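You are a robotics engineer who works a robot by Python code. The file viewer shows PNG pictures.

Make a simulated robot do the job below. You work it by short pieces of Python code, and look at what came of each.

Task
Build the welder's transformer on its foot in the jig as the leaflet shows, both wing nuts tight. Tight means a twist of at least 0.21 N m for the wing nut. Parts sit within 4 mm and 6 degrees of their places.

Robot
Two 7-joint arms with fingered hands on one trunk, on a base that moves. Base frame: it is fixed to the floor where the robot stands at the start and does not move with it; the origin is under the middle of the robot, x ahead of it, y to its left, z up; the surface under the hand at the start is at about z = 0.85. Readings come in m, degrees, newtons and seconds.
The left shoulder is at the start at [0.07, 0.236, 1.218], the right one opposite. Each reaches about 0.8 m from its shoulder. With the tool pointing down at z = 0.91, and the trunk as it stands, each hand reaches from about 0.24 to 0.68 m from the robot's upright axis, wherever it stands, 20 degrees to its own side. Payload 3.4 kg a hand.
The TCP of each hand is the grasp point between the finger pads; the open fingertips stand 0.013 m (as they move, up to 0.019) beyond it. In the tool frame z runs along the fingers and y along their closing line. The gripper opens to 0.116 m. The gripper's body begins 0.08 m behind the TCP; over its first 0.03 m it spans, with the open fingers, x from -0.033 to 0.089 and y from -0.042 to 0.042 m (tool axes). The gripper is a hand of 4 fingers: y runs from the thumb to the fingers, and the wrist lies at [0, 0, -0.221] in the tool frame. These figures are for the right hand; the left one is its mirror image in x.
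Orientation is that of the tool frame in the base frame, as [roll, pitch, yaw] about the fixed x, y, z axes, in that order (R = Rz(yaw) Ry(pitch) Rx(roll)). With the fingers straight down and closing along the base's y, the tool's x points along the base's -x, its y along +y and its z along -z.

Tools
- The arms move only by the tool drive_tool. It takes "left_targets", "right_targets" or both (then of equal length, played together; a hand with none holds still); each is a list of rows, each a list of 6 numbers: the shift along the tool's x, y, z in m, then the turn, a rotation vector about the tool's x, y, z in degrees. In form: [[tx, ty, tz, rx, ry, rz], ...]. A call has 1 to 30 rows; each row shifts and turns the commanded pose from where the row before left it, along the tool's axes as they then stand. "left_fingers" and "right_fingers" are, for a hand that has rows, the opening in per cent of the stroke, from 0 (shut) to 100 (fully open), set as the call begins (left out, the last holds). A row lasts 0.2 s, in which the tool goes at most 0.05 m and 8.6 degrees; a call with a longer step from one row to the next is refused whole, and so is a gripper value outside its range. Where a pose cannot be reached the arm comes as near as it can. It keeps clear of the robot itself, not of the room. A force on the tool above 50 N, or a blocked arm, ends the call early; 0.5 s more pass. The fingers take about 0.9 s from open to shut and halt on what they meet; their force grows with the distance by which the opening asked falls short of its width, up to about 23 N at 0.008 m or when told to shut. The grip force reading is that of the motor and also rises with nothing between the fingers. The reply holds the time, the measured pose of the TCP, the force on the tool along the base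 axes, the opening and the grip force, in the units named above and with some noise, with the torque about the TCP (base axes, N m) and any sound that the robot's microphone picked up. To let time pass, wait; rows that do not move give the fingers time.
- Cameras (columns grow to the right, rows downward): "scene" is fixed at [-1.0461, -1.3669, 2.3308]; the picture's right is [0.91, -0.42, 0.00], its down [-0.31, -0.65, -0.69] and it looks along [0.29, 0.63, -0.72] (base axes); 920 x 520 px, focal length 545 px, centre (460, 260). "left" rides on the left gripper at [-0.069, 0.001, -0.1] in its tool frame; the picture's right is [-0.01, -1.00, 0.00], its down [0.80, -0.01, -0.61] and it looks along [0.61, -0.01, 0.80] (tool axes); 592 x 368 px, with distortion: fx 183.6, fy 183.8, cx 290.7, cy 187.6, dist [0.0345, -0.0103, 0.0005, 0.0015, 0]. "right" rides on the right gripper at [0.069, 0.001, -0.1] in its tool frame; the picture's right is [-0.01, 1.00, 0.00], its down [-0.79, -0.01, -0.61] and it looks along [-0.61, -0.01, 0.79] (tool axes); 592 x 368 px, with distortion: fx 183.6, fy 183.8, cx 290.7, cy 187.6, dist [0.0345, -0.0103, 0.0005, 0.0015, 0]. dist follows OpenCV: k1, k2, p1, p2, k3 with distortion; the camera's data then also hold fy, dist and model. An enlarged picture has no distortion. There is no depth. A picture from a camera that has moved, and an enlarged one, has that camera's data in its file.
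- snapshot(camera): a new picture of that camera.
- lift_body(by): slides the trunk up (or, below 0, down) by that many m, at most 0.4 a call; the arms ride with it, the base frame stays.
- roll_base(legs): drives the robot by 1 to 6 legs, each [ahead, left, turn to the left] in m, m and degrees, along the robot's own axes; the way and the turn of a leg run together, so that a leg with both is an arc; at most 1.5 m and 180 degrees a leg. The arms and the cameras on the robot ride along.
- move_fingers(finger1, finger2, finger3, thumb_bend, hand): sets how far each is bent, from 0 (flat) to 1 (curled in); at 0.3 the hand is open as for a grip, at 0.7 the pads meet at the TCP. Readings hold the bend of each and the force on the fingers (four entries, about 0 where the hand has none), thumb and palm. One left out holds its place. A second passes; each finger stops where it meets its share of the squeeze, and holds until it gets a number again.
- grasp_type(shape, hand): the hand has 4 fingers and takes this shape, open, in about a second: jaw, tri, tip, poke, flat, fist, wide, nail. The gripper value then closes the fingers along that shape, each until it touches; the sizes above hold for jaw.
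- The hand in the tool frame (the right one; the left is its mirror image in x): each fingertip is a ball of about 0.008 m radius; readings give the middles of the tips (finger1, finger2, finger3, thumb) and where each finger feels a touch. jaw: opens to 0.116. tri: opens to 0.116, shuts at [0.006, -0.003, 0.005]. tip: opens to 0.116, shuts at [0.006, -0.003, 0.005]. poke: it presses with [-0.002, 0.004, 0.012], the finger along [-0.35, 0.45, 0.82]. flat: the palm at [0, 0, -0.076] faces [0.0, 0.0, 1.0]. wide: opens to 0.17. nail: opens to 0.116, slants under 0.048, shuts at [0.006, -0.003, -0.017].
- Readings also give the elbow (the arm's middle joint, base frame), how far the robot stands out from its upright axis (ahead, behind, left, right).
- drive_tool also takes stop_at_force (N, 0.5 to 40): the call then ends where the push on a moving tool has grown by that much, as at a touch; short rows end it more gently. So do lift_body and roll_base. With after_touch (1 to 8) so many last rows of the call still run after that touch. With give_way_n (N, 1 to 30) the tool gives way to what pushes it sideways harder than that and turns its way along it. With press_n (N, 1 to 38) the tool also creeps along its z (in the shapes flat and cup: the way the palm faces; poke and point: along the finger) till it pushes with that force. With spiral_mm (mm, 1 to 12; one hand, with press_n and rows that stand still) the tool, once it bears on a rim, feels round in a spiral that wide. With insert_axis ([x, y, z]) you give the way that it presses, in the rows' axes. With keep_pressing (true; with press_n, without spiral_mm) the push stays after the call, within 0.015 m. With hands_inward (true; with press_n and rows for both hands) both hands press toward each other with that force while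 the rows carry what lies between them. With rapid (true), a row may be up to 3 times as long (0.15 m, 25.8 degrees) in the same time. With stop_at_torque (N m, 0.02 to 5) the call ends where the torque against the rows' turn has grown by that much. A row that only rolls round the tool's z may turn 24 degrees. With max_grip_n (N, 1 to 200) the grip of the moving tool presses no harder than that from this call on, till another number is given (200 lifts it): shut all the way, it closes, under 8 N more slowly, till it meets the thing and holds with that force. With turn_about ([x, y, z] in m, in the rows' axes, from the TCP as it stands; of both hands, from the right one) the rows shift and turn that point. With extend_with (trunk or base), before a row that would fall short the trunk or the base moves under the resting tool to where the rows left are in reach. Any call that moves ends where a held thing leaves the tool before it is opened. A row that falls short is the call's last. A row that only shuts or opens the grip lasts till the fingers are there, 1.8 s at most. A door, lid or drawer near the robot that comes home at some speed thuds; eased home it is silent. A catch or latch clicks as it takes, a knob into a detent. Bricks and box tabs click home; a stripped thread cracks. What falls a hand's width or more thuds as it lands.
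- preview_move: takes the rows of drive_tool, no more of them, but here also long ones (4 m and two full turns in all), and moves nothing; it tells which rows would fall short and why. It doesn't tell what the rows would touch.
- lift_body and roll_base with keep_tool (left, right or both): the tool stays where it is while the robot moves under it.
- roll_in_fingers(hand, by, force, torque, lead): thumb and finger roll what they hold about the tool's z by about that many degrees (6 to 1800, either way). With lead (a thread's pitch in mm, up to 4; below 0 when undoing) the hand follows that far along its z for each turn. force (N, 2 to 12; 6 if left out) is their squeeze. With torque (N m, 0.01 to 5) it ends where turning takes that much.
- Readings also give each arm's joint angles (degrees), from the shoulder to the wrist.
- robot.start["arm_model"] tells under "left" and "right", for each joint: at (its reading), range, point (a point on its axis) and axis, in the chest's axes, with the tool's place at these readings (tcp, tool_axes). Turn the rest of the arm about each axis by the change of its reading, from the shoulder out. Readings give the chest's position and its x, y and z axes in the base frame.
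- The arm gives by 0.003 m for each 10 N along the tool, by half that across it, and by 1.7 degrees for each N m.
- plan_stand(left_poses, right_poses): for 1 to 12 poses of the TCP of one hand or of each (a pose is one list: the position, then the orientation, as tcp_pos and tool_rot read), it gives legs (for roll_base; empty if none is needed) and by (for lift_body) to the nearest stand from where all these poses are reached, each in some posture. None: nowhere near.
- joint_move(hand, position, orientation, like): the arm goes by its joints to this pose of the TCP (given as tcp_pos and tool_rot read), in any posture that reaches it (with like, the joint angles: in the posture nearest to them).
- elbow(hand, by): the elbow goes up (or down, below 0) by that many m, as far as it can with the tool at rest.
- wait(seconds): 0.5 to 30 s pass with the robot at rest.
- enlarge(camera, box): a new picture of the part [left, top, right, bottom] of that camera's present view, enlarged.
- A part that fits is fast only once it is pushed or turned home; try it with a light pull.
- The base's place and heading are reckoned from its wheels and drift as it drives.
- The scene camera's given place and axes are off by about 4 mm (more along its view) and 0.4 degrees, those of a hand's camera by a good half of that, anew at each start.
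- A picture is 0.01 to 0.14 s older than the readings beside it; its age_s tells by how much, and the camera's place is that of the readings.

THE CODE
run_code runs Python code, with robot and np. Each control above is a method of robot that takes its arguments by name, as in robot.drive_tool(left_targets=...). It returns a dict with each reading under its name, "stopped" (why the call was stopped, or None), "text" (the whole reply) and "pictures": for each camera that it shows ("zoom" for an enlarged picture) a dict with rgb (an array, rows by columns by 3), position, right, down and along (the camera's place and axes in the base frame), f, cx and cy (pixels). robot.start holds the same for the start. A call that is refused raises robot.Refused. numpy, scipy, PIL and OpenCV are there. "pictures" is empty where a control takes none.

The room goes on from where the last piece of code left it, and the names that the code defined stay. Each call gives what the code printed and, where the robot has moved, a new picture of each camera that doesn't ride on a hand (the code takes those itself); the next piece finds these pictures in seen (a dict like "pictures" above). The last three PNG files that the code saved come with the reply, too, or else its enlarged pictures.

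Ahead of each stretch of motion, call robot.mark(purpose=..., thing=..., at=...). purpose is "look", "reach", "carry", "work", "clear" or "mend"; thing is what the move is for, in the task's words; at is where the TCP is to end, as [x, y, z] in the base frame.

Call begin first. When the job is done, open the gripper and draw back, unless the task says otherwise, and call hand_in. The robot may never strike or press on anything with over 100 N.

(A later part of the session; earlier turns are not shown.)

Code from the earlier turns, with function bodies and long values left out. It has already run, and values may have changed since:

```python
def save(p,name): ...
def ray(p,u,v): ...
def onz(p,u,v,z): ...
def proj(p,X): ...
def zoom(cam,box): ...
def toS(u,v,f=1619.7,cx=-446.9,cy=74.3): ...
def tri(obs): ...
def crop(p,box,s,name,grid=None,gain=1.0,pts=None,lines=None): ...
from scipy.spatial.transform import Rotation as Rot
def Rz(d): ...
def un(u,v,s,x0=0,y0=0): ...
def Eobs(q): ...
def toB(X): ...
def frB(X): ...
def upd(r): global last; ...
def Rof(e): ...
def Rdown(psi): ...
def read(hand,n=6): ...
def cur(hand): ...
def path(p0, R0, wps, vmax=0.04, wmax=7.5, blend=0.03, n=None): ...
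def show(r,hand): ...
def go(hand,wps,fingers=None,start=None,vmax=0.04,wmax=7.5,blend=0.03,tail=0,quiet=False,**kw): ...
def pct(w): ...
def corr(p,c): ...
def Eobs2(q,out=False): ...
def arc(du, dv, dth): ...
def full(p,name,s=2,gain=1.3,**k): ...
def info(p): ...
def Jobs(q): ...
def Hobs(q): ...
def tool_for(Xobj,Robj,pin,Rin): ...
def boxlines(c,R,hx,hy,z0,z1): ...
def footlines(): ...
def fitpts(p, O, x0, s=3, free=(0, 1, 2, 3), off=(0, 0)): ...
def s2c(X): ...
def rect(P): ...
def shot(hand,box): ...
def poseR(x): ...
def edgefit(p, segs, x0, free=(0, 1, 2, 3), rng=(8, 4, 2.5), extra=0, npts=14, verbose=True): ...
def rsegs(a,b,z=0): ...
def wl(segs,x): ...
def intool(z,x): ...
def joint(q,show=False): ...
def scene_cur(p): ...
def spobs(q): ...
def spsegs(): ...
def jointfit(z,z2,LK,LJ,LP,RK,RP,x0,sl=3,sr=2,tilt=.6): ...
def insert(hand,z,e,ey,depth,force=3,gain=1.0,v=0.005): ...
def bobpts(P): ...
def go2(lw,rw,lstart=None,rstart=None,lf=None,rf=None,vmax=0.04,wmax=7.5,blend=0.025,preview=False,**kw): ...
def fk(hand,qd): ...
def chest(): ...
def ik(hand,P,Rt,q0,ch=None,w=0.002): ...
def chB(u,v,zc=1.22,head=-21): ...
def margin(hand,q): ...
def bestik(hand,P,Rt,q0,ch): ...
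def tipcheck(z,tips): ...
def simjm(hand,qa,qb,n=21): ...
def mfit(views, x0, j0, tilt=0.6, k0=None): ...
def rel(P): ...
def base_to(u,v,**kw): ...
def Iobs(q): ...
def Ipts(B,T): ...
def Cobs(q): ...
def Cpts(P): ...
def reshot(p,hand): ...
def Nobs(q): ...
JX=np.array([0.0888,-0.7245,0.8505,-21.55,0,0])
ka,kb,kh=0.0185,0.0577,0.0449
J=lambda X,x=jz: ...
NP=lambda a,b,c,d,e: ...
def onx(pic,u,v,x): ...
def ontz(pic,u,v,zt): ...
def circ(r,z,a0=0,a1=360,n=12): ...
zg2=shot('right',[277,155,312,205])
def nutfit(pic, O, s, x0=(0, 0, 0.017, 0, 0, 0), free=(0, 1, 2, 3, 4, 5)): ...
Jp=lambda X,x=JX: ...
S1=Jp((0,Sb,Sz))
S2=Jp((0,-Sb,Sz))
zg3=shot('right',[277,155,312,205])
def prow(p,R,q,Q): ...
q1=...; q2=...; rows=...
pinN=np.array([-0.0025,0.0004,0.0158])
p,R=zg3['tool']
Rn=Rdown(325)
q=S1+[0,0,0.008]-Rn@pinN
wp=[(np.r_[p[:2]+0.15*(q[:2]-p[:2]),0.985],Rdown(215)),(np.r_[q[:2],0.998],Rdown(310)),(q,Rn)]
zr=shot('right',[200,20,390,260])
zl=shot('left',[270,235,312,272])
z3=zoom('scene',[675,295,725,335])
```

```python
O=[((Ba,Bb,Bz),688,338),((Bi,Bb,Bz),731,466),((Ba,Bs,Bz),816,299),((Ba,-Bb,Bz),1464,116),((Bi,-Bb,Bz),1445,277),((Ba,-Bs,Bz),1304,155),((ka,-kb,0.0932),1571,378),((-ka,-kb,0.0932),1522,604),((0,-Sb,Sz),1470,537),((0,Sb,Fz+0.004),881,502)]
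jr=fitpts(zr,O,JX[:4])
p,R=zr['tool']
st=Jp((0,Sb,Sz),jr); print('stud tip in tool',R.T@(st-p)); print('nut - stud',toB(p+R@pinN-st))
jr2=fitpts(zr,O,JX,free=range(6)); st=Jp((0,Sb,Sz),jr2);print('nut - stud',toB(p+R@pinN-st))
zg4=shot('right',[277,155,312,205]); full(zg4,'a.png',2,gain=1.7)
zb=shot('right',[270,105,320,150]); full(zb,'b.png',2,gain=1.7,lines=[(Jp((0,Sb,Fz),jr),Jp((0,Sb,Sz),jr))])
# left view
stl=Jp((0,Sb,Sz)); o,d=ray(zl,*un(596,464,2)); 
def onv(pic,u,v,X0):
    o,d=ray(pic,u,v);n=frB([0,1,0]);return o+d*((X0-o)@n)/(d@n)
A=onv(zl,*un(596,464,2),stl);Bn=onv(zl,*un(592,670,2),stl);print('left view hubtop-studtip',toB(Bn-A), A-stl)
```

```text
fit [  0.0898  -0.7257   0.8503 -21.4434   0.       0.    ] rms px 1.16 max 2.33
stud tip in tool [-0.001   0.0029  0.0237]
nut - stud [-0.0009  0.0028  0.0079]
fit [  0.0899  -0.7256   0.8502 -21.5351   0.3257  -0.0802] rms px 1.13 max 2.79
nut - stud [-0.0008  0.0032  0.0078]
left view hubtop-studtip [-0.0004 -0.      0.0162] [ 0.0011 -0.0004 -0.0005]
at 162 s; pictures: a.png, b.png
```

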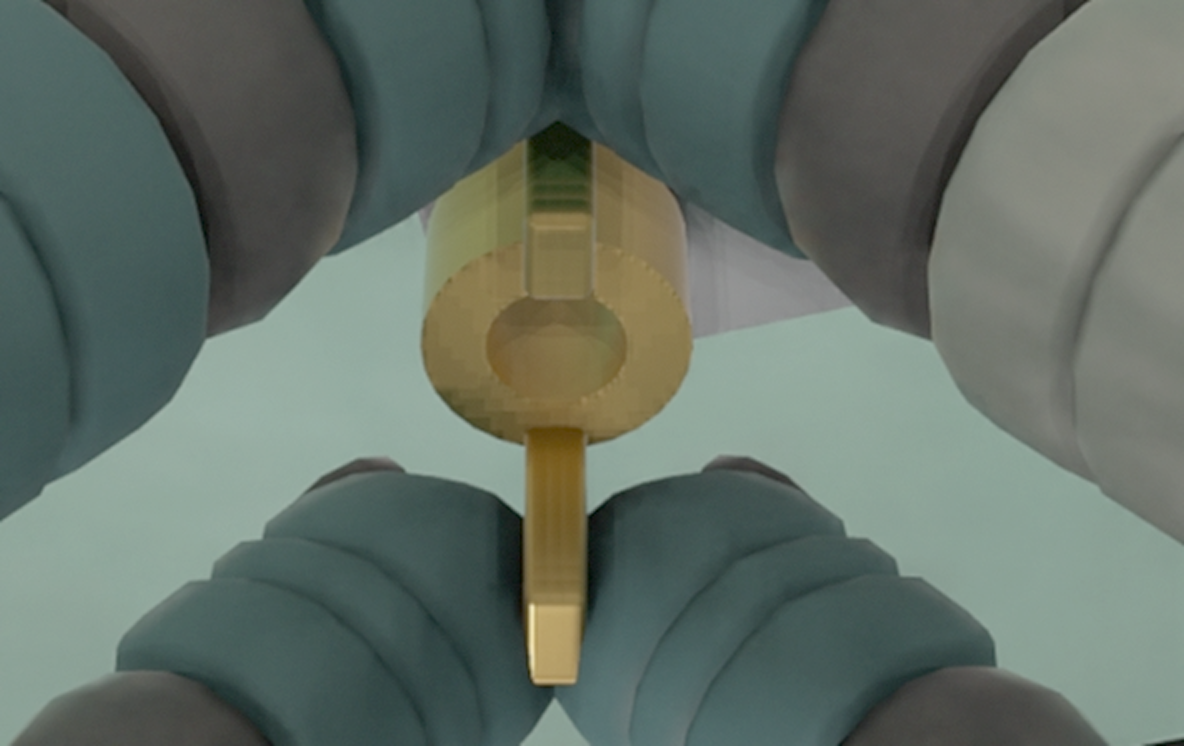

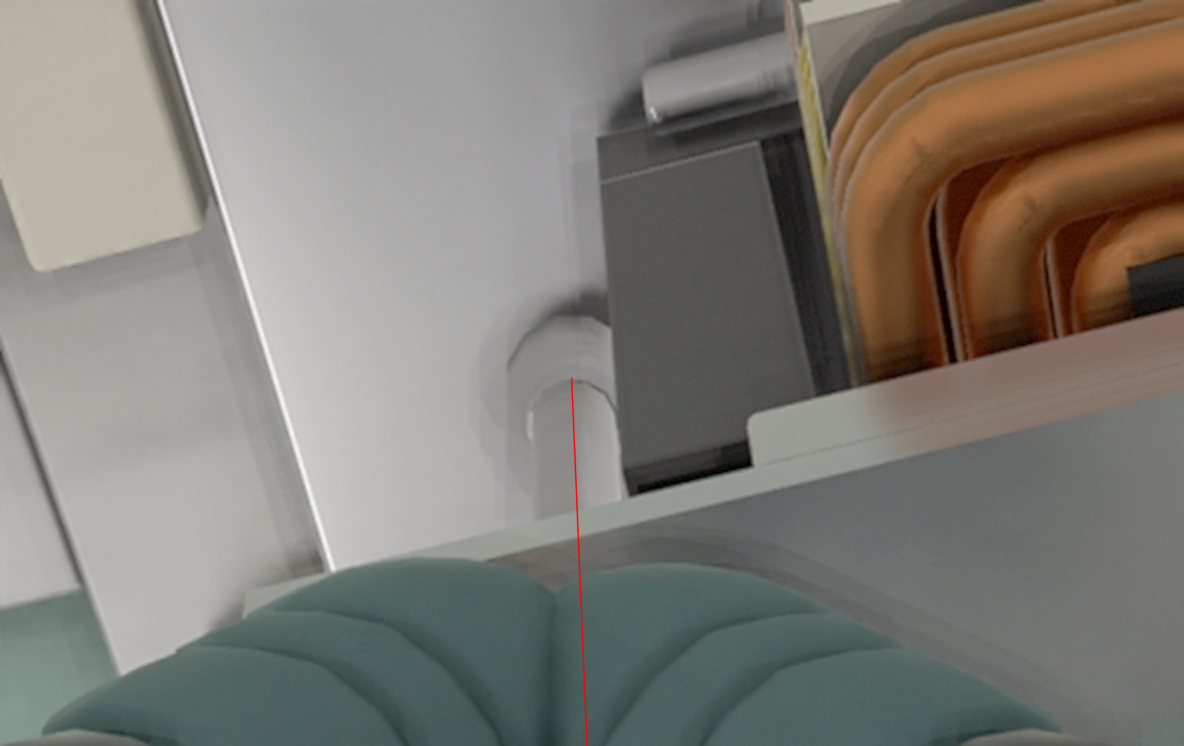

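```python
pinN=np.array([-0.0018,0.0003,0.0148])
p,R=zr['tool']
nb=p+R@pinN+frB([-0.0002,-0.0027,-0.0075])
R1=R@Rot.from_rotvec([0,-3.7,0],degrees=True).as_matrix()
r=go('right',[(nb-R1@pinN,R1)],start=zr['tool'],vmax=0.004,wmax=2)
zr=shot('right',[200,20,390,260]); full(zr,'a.png',3)
zl=shot('left',[270,238,312,275]); full(zl,'b.png',2)
z3=zoom('scene',[680,298,715,325]); full(z3,'c.png',1)
```

```text
stopped: None t 163.3
  right_tcp_pos [0.1075, -0.6854, 0.9677]
  right_tool_rot [-179.8, 3.5, -35.3]
  right_wrist_force [0.0, 0.1, 0.4]
  right_wrist_torque [-0.02, 0.0, 0.03]
  right_grip_width 0.0001
  right_grip_force 7.0
  right_bend [0.72, 0.71, 0.71, 0.7]
  right_finger forces [0.1, 6.3, 6.4, 0.1, 0.0, 0.0]
  right_fingertips [[0.0185, 0.0044, 0.0044], [-0.0185, 0.0074, 0.0033], [-0.0188, -0.0073, 0.004], [0.019, -0.0039, 0.004]]
  right_touch [None, [-0.0187, 0.0002, 0.0045], [-0.0188, -0.0031, 0.0034], None]
  right_joint angles [84.5, 10.9, -90.2, 99.8, 87.6, -88.7, -167.3]
  {"right joints allow a turn about the tool's z of": [340.0, 0.0], 'robot x, y, heading': [-0.2513, -0.5961, -21.6], 'chest position': [-0.2492, -0.5971, 1.2201]}
at 163 s; pictures: scene, a.png, b.png, c.png
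```

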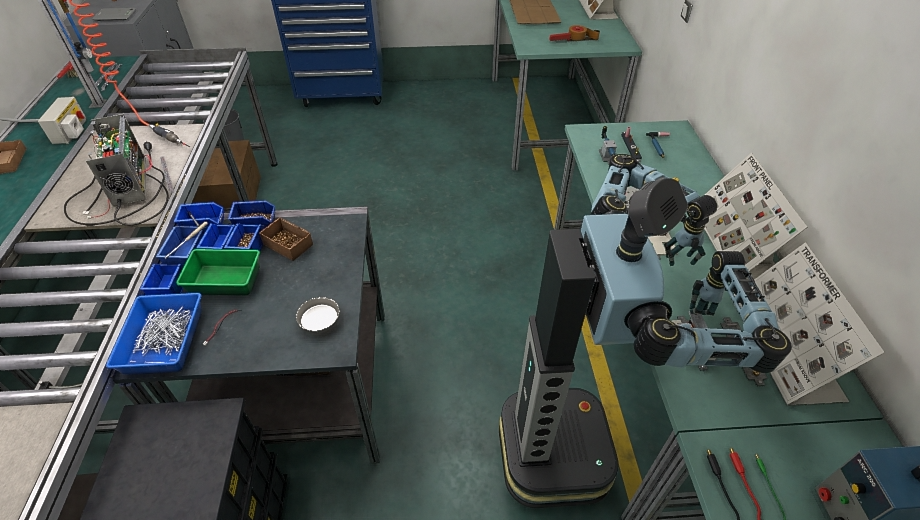

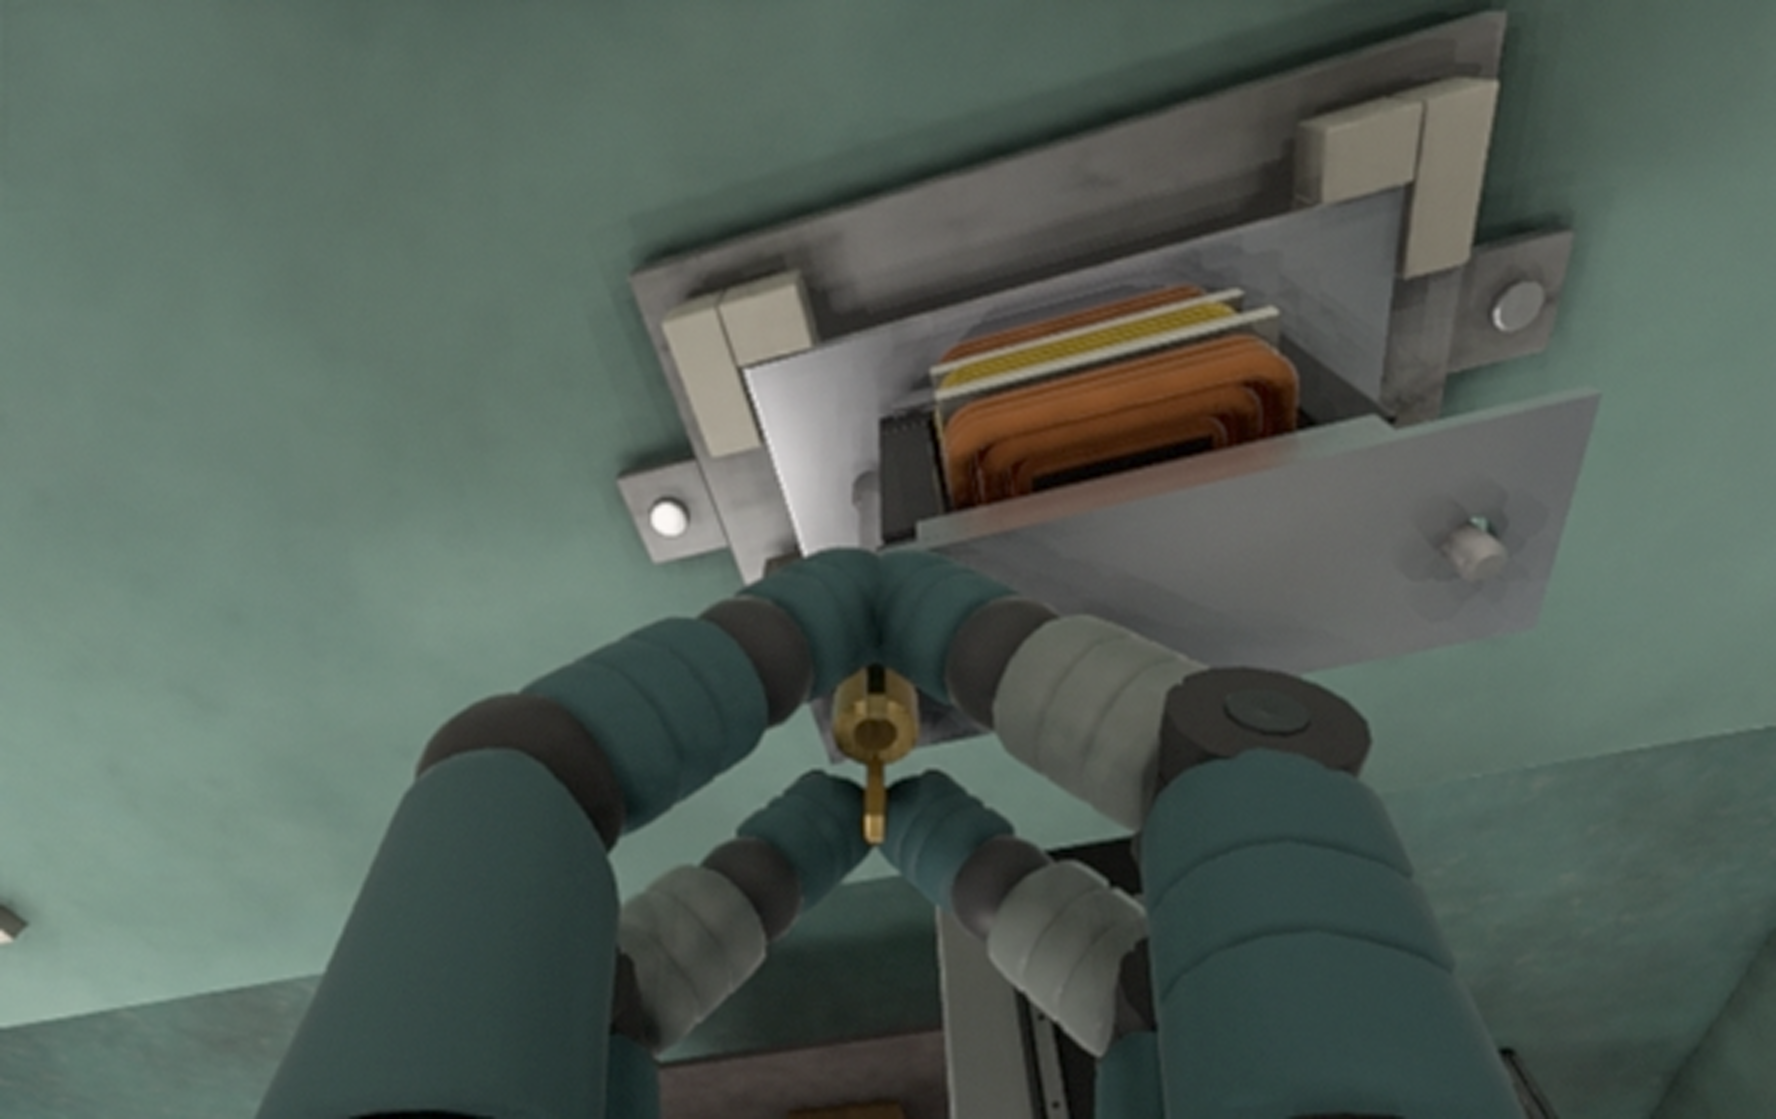

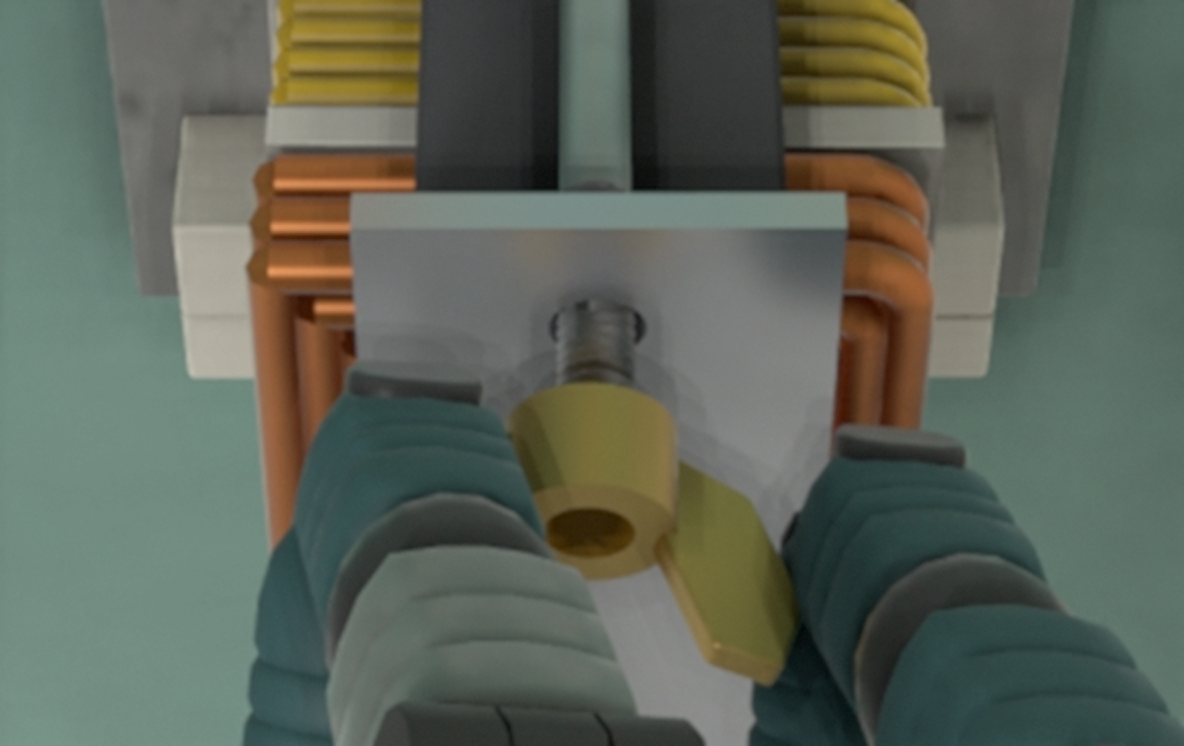

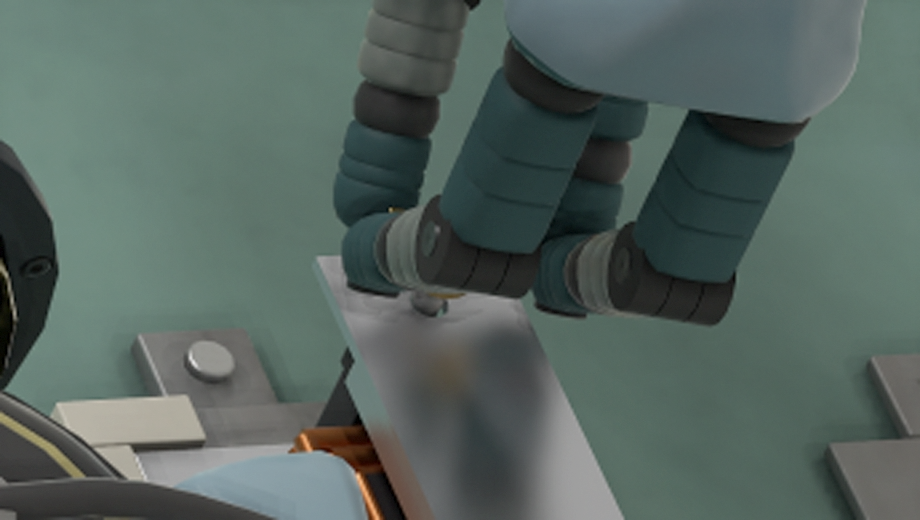

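```python
O=[((Ba,Bb,Bz),663,323),((Bi,Bb,Bz),712,457),((Ba,Bs,Bz),800,280),((Ba,-Bb,Bz),1498,83),((Bi,-Bb,Bz),1470,257),((Ba,-Bs,Bz),1323,127),((ka,-kb,0.0932),1601,395),((-ka,-kb,0.0932),1536,626),((0,-Sb,Sz),1482,563),((-ka,kb,0.0932),833,764)]
jr=fitpts(zr,O,JX[:4])
p,R=zr['tool']
st=Jp((0,Sb,Sz),jr); print('stud tip in tool',R.T@(st-p)); print('nut - stud',toB(p+R@pinN-st))
zb=shot('right',[265,105,325,200]); full(zb,'b.png',3,gain=1.7,lines=[(Jp((0,Sb,Fz),jr),Jp((0,Sb,Sz+0.012),jr))]+wl([((-ka,kb,.0932),(ka,kb,.0932)),((-ka,kb,.0932),(-ka,-kb,.0932)),((ka,kb,.0932),(ka,-kb,.0932))],jr))
```

```text
fit [  0.0888  -0.7264   0.8499 -21.3216   0.       0.    ] rms px 1.36 max 3.13
stud tip in tool [-0.0012  0.0001  0.0165]
nut - stud [-0.0006 -0.0001  0.0017]
at 163 s; pictures: b.png
```

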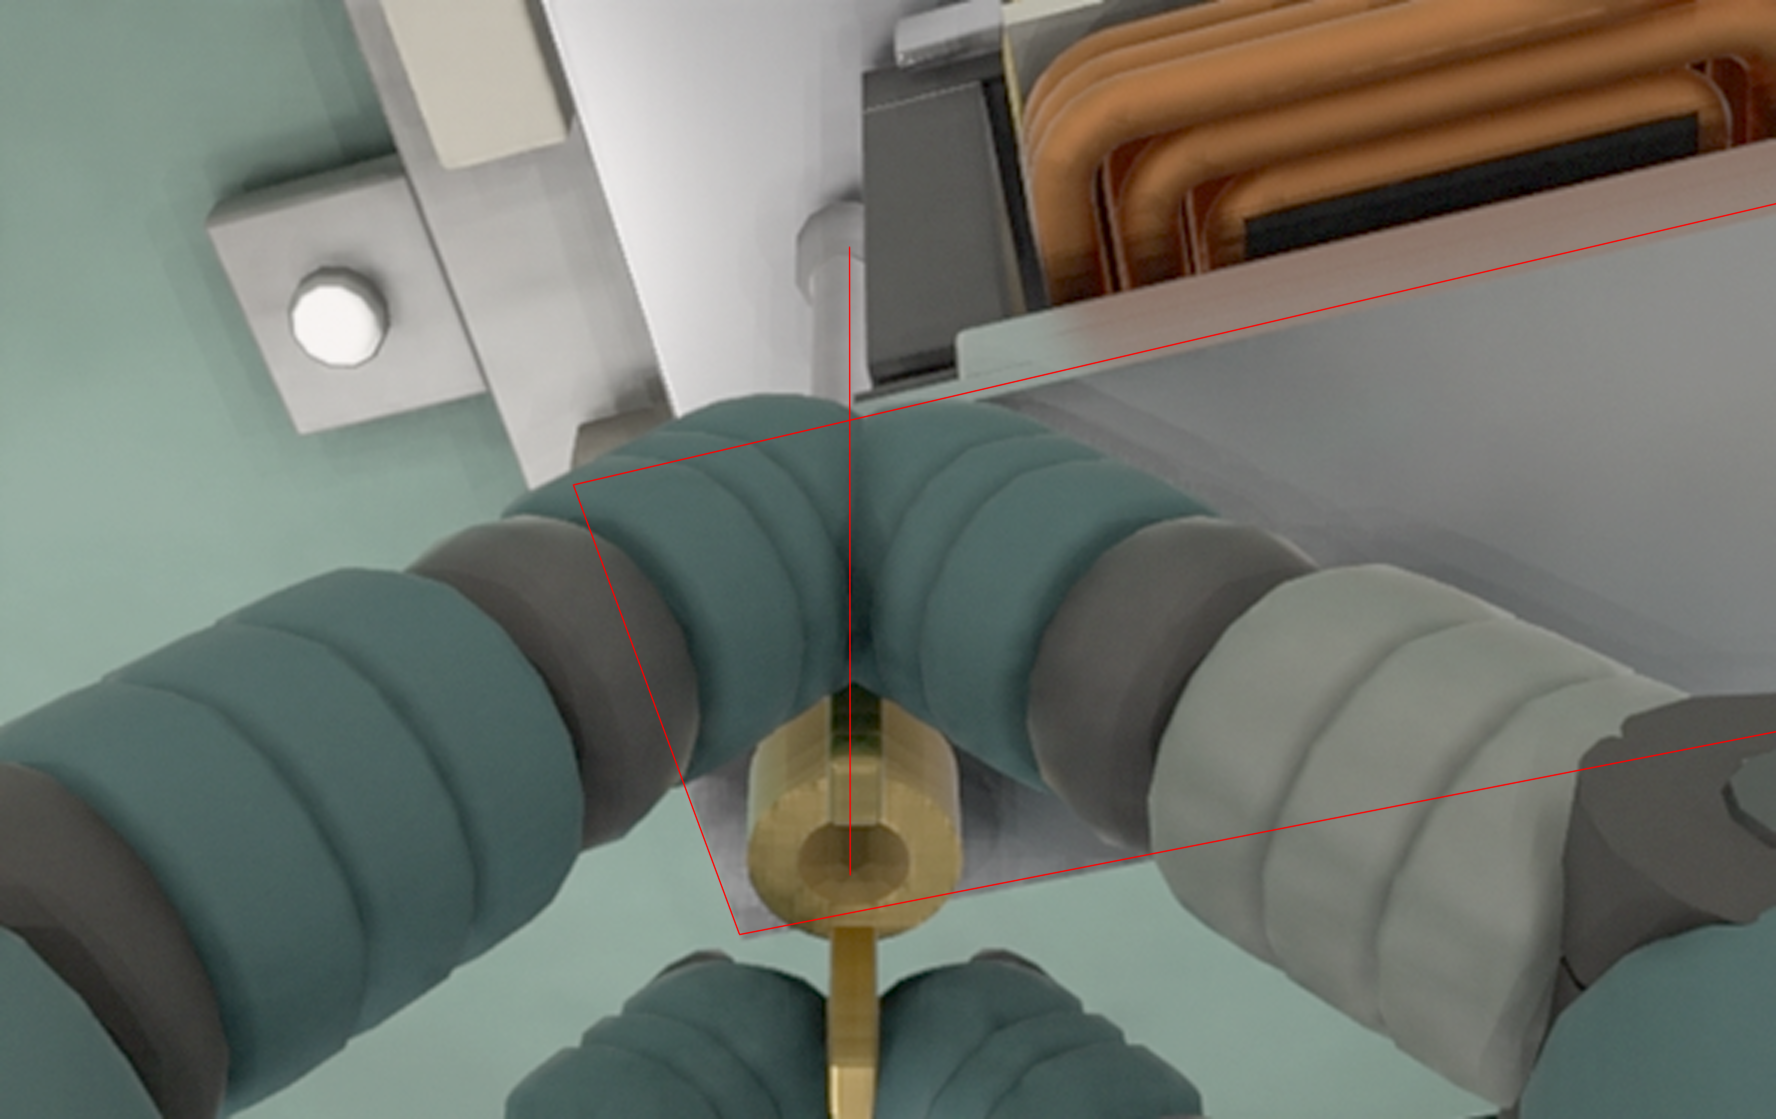

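```python
p,R=zr['tool']
d=frB([0.0003,0.0001,0])
rows=[list(R.T@(d+[0,0,-0.001]))+[0,0,0]]+[list(R.T@np.array([0,0,-0.0007]))+[0,0,0]]*4+[[0]*6]*2
rows=[[float(v) for v in w] for w in rows]
r=upd(robot.drive_tool(right_targets=rows,stop_at_force=1.2)); show(r,'right')
zl=shot('left',[270,238,312,275]); full(zl,'b.png',2)
zg=shot('right',[277,155,312,205]); full(zg,'a.png',2,gain=1.7)
```

```text
stopped: None t 164.9
  right_tcp_pos [0.1076, -0.6863, 0.9648]
  right_tool_rot [-179.8, 3.5, -35.3]
  right_wrist_force [-0.1, 0.4, -0.4]
  right_mean force [0.07, 0.15, 0.29]
  right_wrist_torque [-0.01, 0.02, 0.02]
  right_grip_width 0.0001
  right_grip_force 7.3
  right_bend [0.72, 0.71, 0.71, 0.7]
  right_finger forces [0.0, 6.3, 6.3, 0.2, 0.0, 0.1]
  right_fingertips [[0.0185, 0.0044, 0.0044], [-0.0185, 0.0074, 0.0033], [-0.0188, -0.0073, 0.004], [0.019, -0.0039, 0.004]]
  right_touch [None, [-0.0183, 0.0009, 0.004], [-0.0189, -0.002, 0.0047], None]
  right_joint angles [84.2, 10.8, -90.5, 99.5, 87.3, -88.4, -167.5]
  {"right joints allow a turn about the tool's z of": [340.0, 0.0], 'robot x, y, heading': [-0.2513, -0.5961, -21.6], 'chest position': [-0.2492, -0.5971, 1.2201]}
at 165 s; pictures: scene, b.png, a.png
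```

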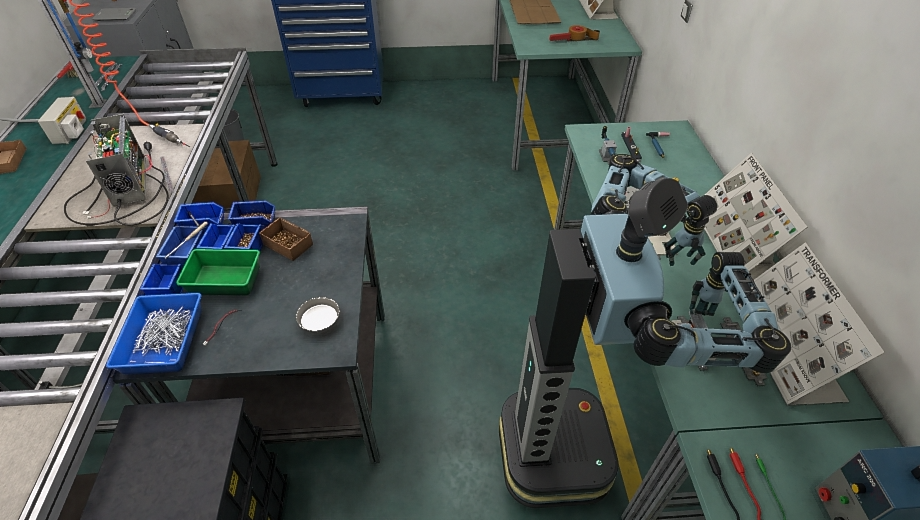

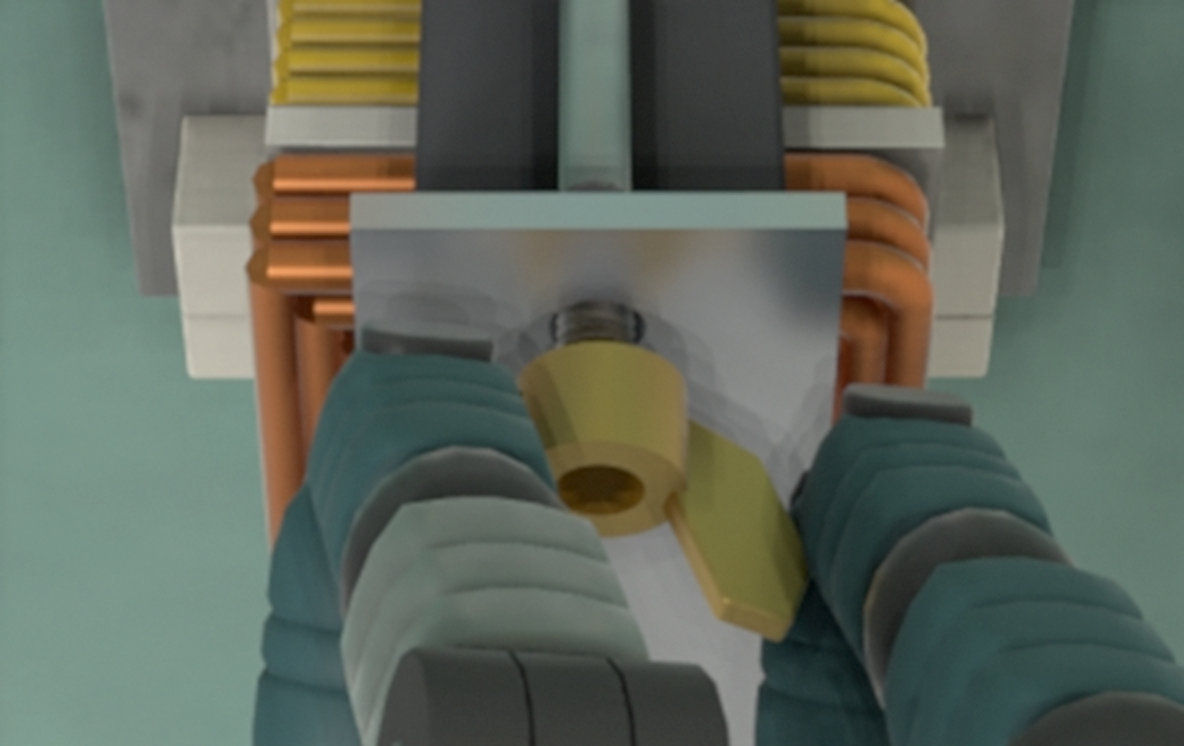

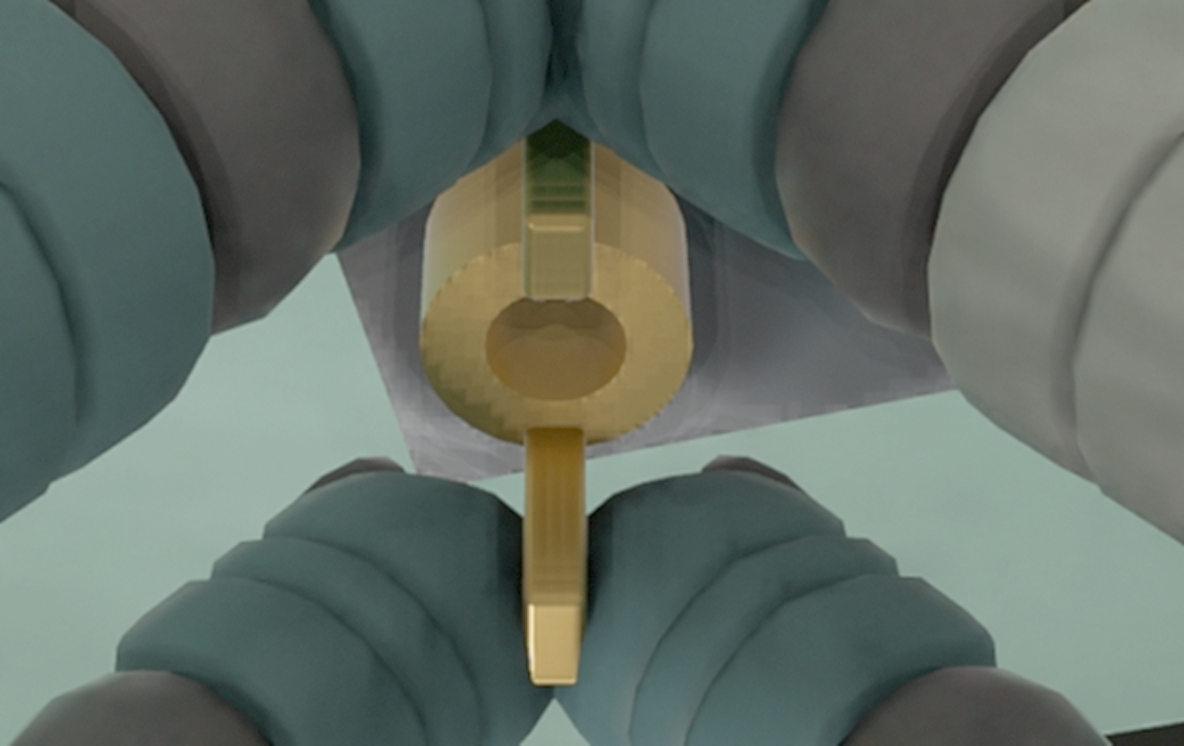

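```python
p,R=cur('right')
d=frB([-0.0004,0.0,0])
rows=[list(R.T@(d+[0,0,-0.0005]))+[0,0,0]]+[list(R.T@np.array([0,0,-0.0005]))+[0,0,0]]*3+[[0]*6]*3
rows=[[float(v) for v in w] for w in rows]
r=upd(robot.drive_tool(right_targets=rows,stop_at_force=1.2)); show(r,'right')
zl=shot('left',[270,238,312,275]); full(zl,'b.png',2)
zg=shot('right',[277,155,312,205]); full(zg,'a.png',2,gain=1.7)
```

```text
stopped: stopped in row 7 (right hand): the force on the tool changed by as much as was asked; the commanded pose now lies on the row's line, as far along as the tool got t 166.8
  right_tcp_pos [0.1074, -0.6858, 0.9626]
  right_tool_rot [-179.8, 3.5, -35.3]
  right_wrist_force [0.5, -1.2, 0.1]
  right_mean force [0.73, -0.58, -0.24]
  right_wrist_torque [0.02, 0.04, -0.02]
  right_grip_width 0.0001
  right_grip_force 6.8
  right_bend [0.72, 0.71, 0.71, 0.7]
  right_finger forces [0.0, 6.5, 6.3, 0.0, 0.0, 0.0]
  right_fingertips [[0.0185, 0.0044, 0.0044], [-0.0185, 0.0074, 0.0033], [-0.0188, -0.0073, 0.004], [0.019, -0.0039, 0.004]]
  right_touch [None, [-0.0185, 0.0014, 0.0039], [-0.0187, -0.001, 0.004], None]
  right_joint angles [84.0, 10.8, -90.7, 99.5, 87.1, -88.2, -167.4]
  {"right joints allow a turn about the tool's z of": [340.0, 0.0], 'robot x, y, heading': [-0.2513, -0.5961, -21.6], 'chest position': [-0.2489, -0.5974, 1.2201], 'stopped in row 7 (right hand)': "the force on the tool changed by as much as was asked; the commanded pose now lies on the row's line, as far along as the tool got"}
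at 167 s; pictures: scene, b.png, a.png
```

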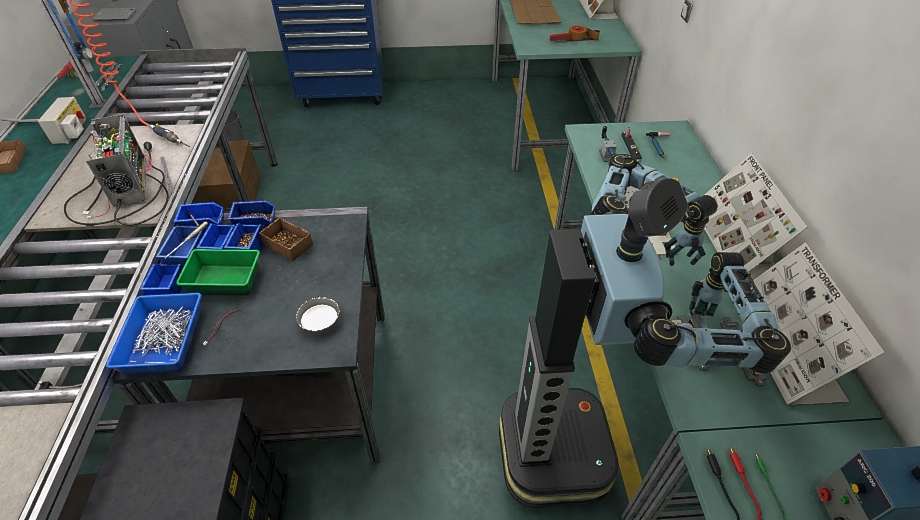

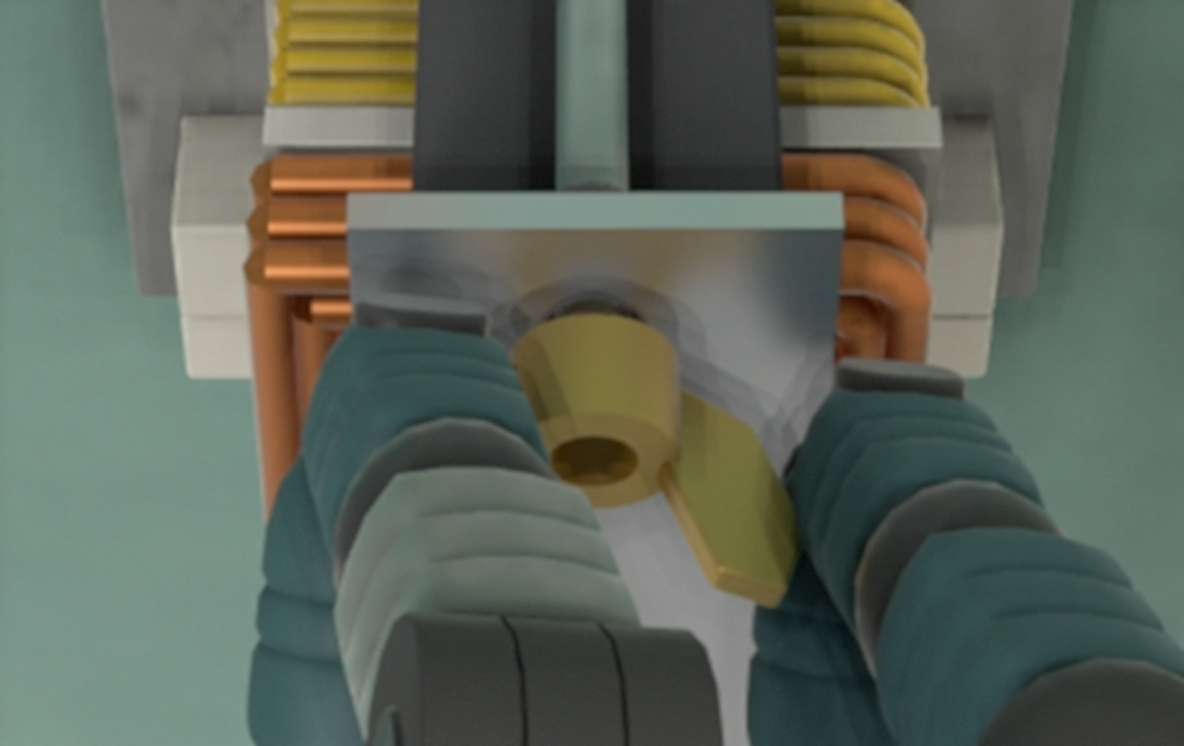

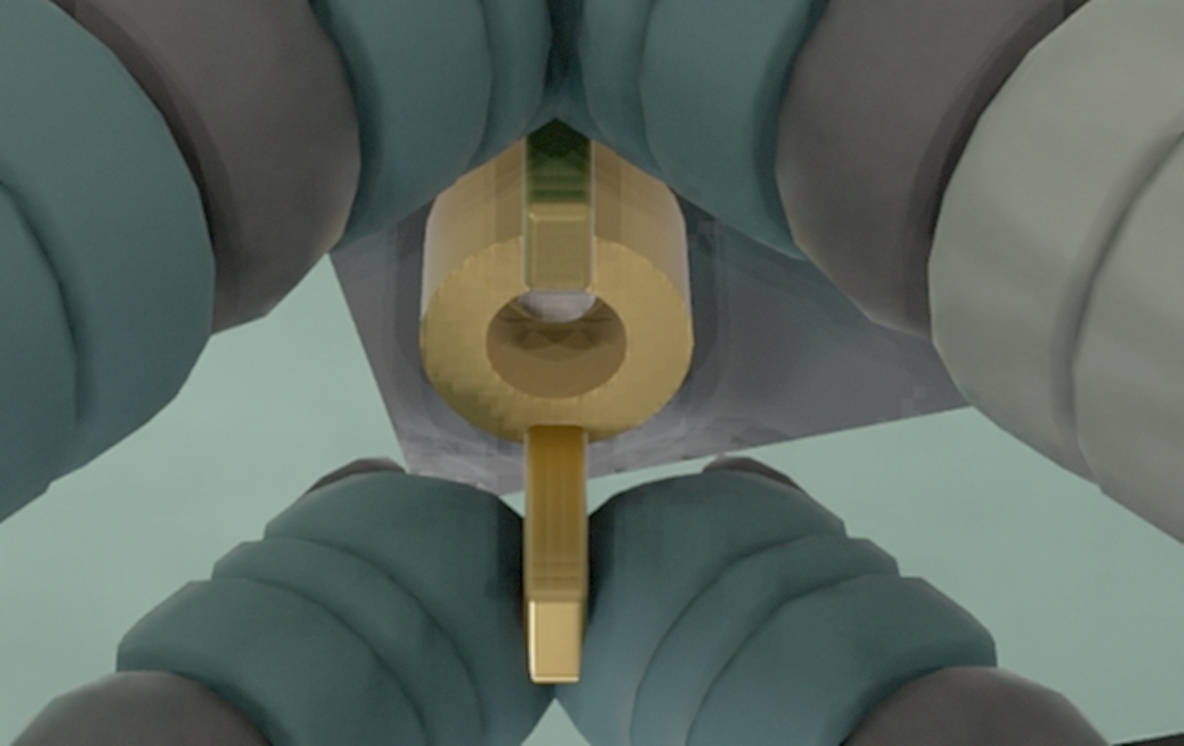

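```python
pinN=np.array([-0.0015,0.0003,0.015])
def screw_rows(R,pin,deg,step,lead,first_shift=(0,0,0)):
    # rows that turn the tool clockwise (seen from above) about the vertical through pin
    n=int(np.ceil(abs(deg)/step)); a=deg/n; ax=R.T@np.array([0,0,-1.]); rows=[]
    dR=Rot.from_rotvec(ax*a,degrees=True).as_matrix()
    t=pin-dR@pin+ax*lead*a/360
    for i in range(n):
        rows.append([float(v) for v in list(t+(R.T@np.array(first_shift,float) if i==0 else 0))+list(ax*a)])
    return rows
p,R=cur('right')
robot.mark(purpose='work',thing='wing nut',at=[float(S1[0]),float(S1[1]),0.9615])
rows=screw_rows(R,pinN,170,8.5,0.001,frB([0.0002,0,0]))+[[0]*6]*2
r=upd(robot.drive_tool(right_targets=rows,stop_at_torque=0.12)); show(r,'right')
zl=shot('left',[270,238,312,275]); full(zl,'b.png',2)
zg=shot('right',[277,155,312,205]); full(zg,'a.png',2,gain=1.7)
```

```text
stopped: None t 171.4
  right_tcp_pos [0.1013, -0.6829, 0.9631]
  right_tool_rot [-179.8, 3.5, 154.6]
  right_wrist_force [-2.4, 1.8, -2.1]
  right_mean force [-2.73, 2.01, -1.69]
  right_wrist_torque [0.07, 0.06, 0.04]
  right_grip_width 0.0001
  right_grip_force 9.9
  right_bend [0.72, 0.7, 0.71, 0.7]
  right_finger forces [0.1, 8.8, 7.6, 0.0, 0.0, 0.1]
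  right_fingertips [[0.0185, 0.0044, 0.0044], [-0.0191, 0.0088, 0.0033], [-0.0199, -0.0062, 0.0045], [0.0184, -0.0023, 0.0044]]
  right_touch [None, [-0.0187, 0.0014, 0.0036], [-0.0182, -0.0007, 0.0041], None]
  right_joint angles [78.5, 9.7, -86.5, 104.7, 75.9, -94.9, 8.0]
  {"right joints allow a turn about the tool's z of": [170.0, -180.0], 'robot x, y, heading': [-0.2513, -0.5961, -21.6], 'chest position': [-0.2494, -0.5948, 1.2204]}
at 171 s; pictures: scene, b.png, a.png
```

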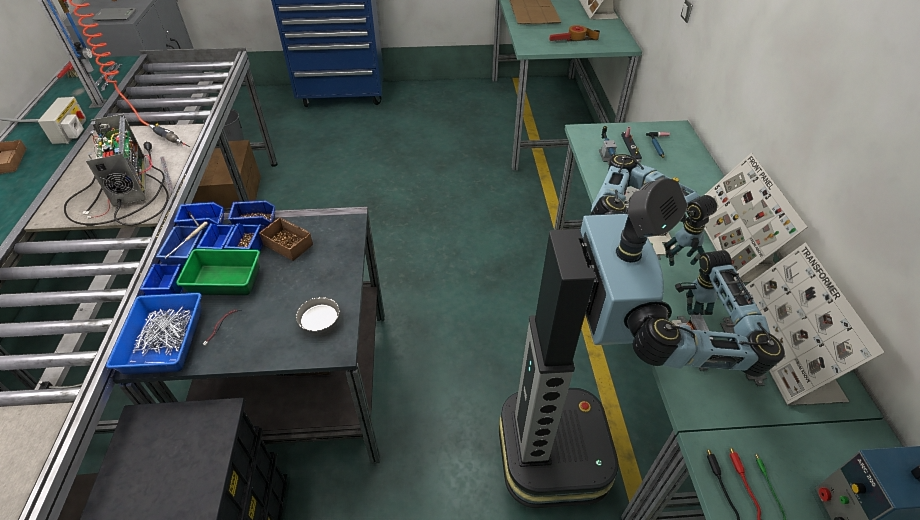

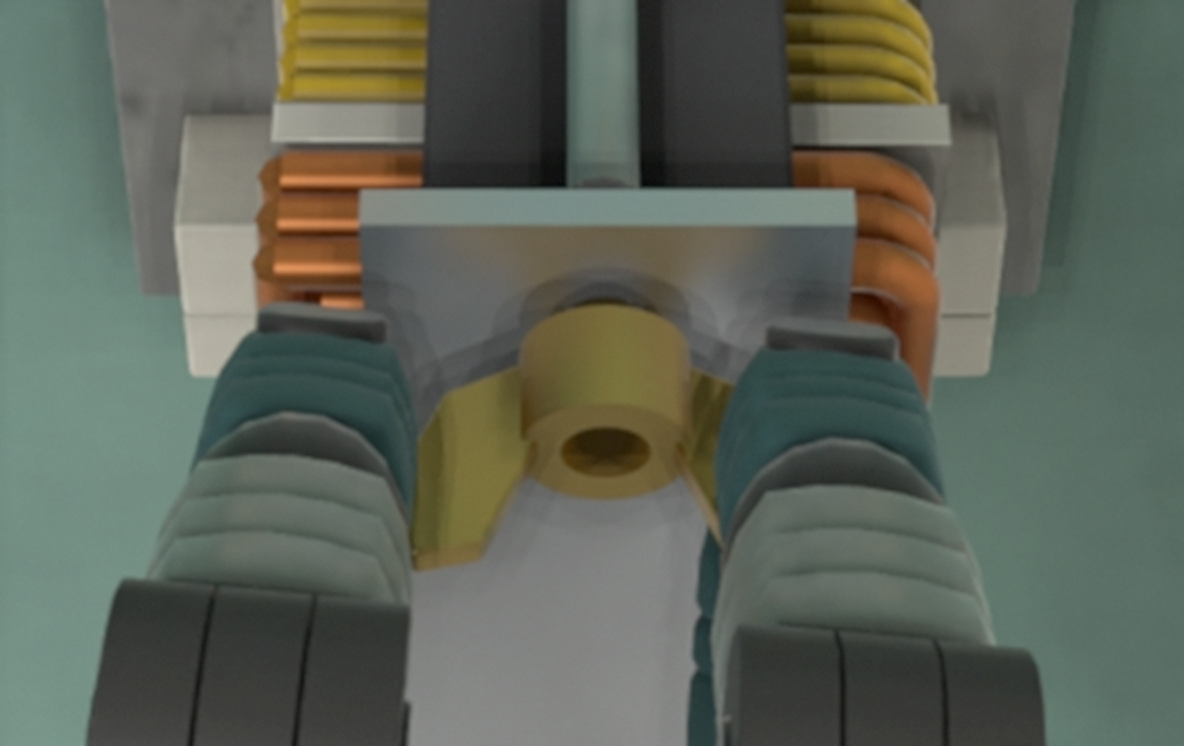

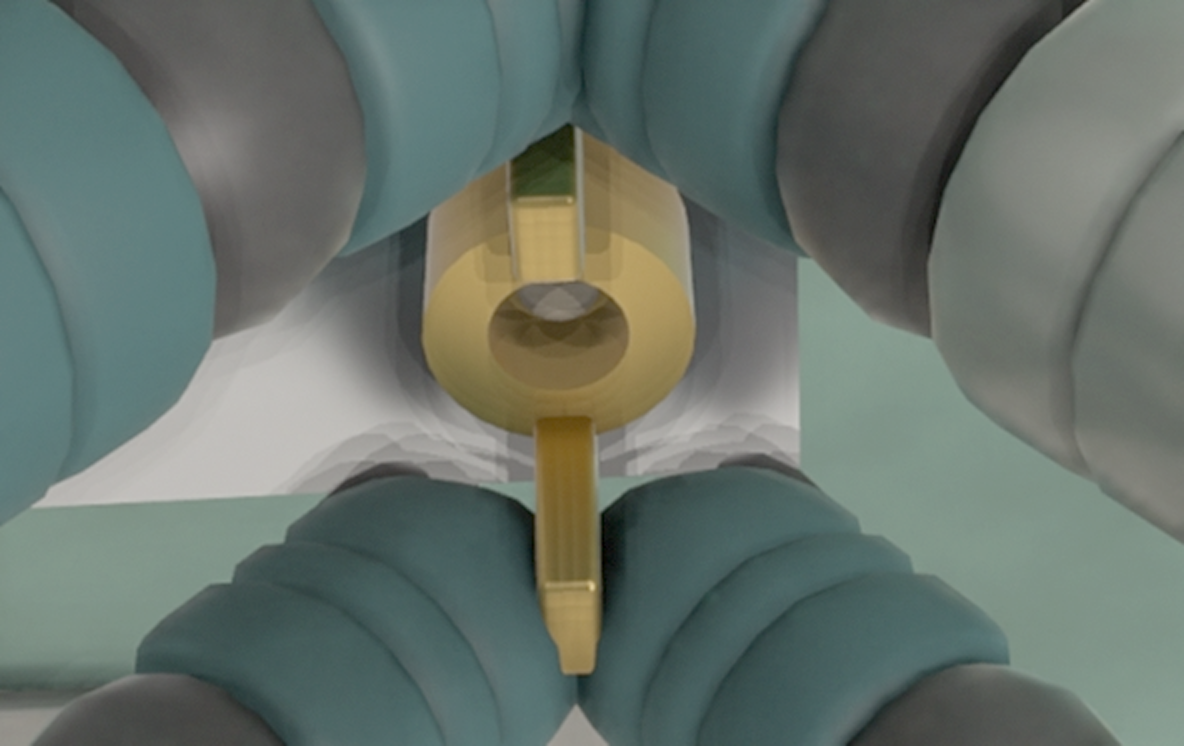

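```python
pinN=np.array([-0.0021,0.0003,0.015])
p,R=cur('right')
rows=screw_rows(R,pinN,160,8.5,0.00125,frB([-0.0009,0.0002,-0.0005]))+[[0]*6]*2
r=upd(robot.drive_tool(right_targets=rows,stop_at_torque=0.12)); show(r,'right')
zl=shot('left',[270,238,312,275]); full(zl,'b.png',2)
zg=shot('right',[277,155,312,205]); full(zg,'a.png',2,gain=1.7)
T=[robot.snapshot(camera='right') for i in range(2)]; print([k for k in T[0]]); print(T[0]['text'])
```

```text
stopped: None t 175.6
  right_tcp_pos [0.1085, -0.6833, 0.9619]
  right_tool_rot [-180.0, 3.5, -5.3]
  right_wrist_force [2.8, -0.3, -0.8]
  right_mean force [3.02, 0.55, -1.68]
  right_wrist_torque [-0.05, -0.03, 0.08]
  right_grip_width 0.0001
  right_grip_force 10.2
  right_bend [0.72, 0.7, 0.71, 0.7]
  right_finger forces [0.0, 9.1, 8.3, 0.1, 0.0, 0.1]
  right_fingertips [[0.0185, 0.0044, 0.0044], [-0.0191, 0.0088, 0.0033], [-0.0199, -0.0062, 0.0045], [0.0184, -0.0023, 0.0044]]
  right_touch [None, [-0.0191, 0.0034, 0.0036], [-0.0183, 0.0003, 0.0035], None]
  right_joint angles [70.2, 7.6, -77.7, 98.1, 74.7, -102.7, 161.1]
  {"right joints allow a turn about the tool's z of": [10.0, -330.0], 'robot x, y, heading': [-0.2513, -0.5962, -21.6], 'chest position': [-0.2479, -0.5966, 1.219]}
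['stopped', 'text', 'taken', 'pictures']
taken
at 176 s; pictures: scene, b.png, a.png
```

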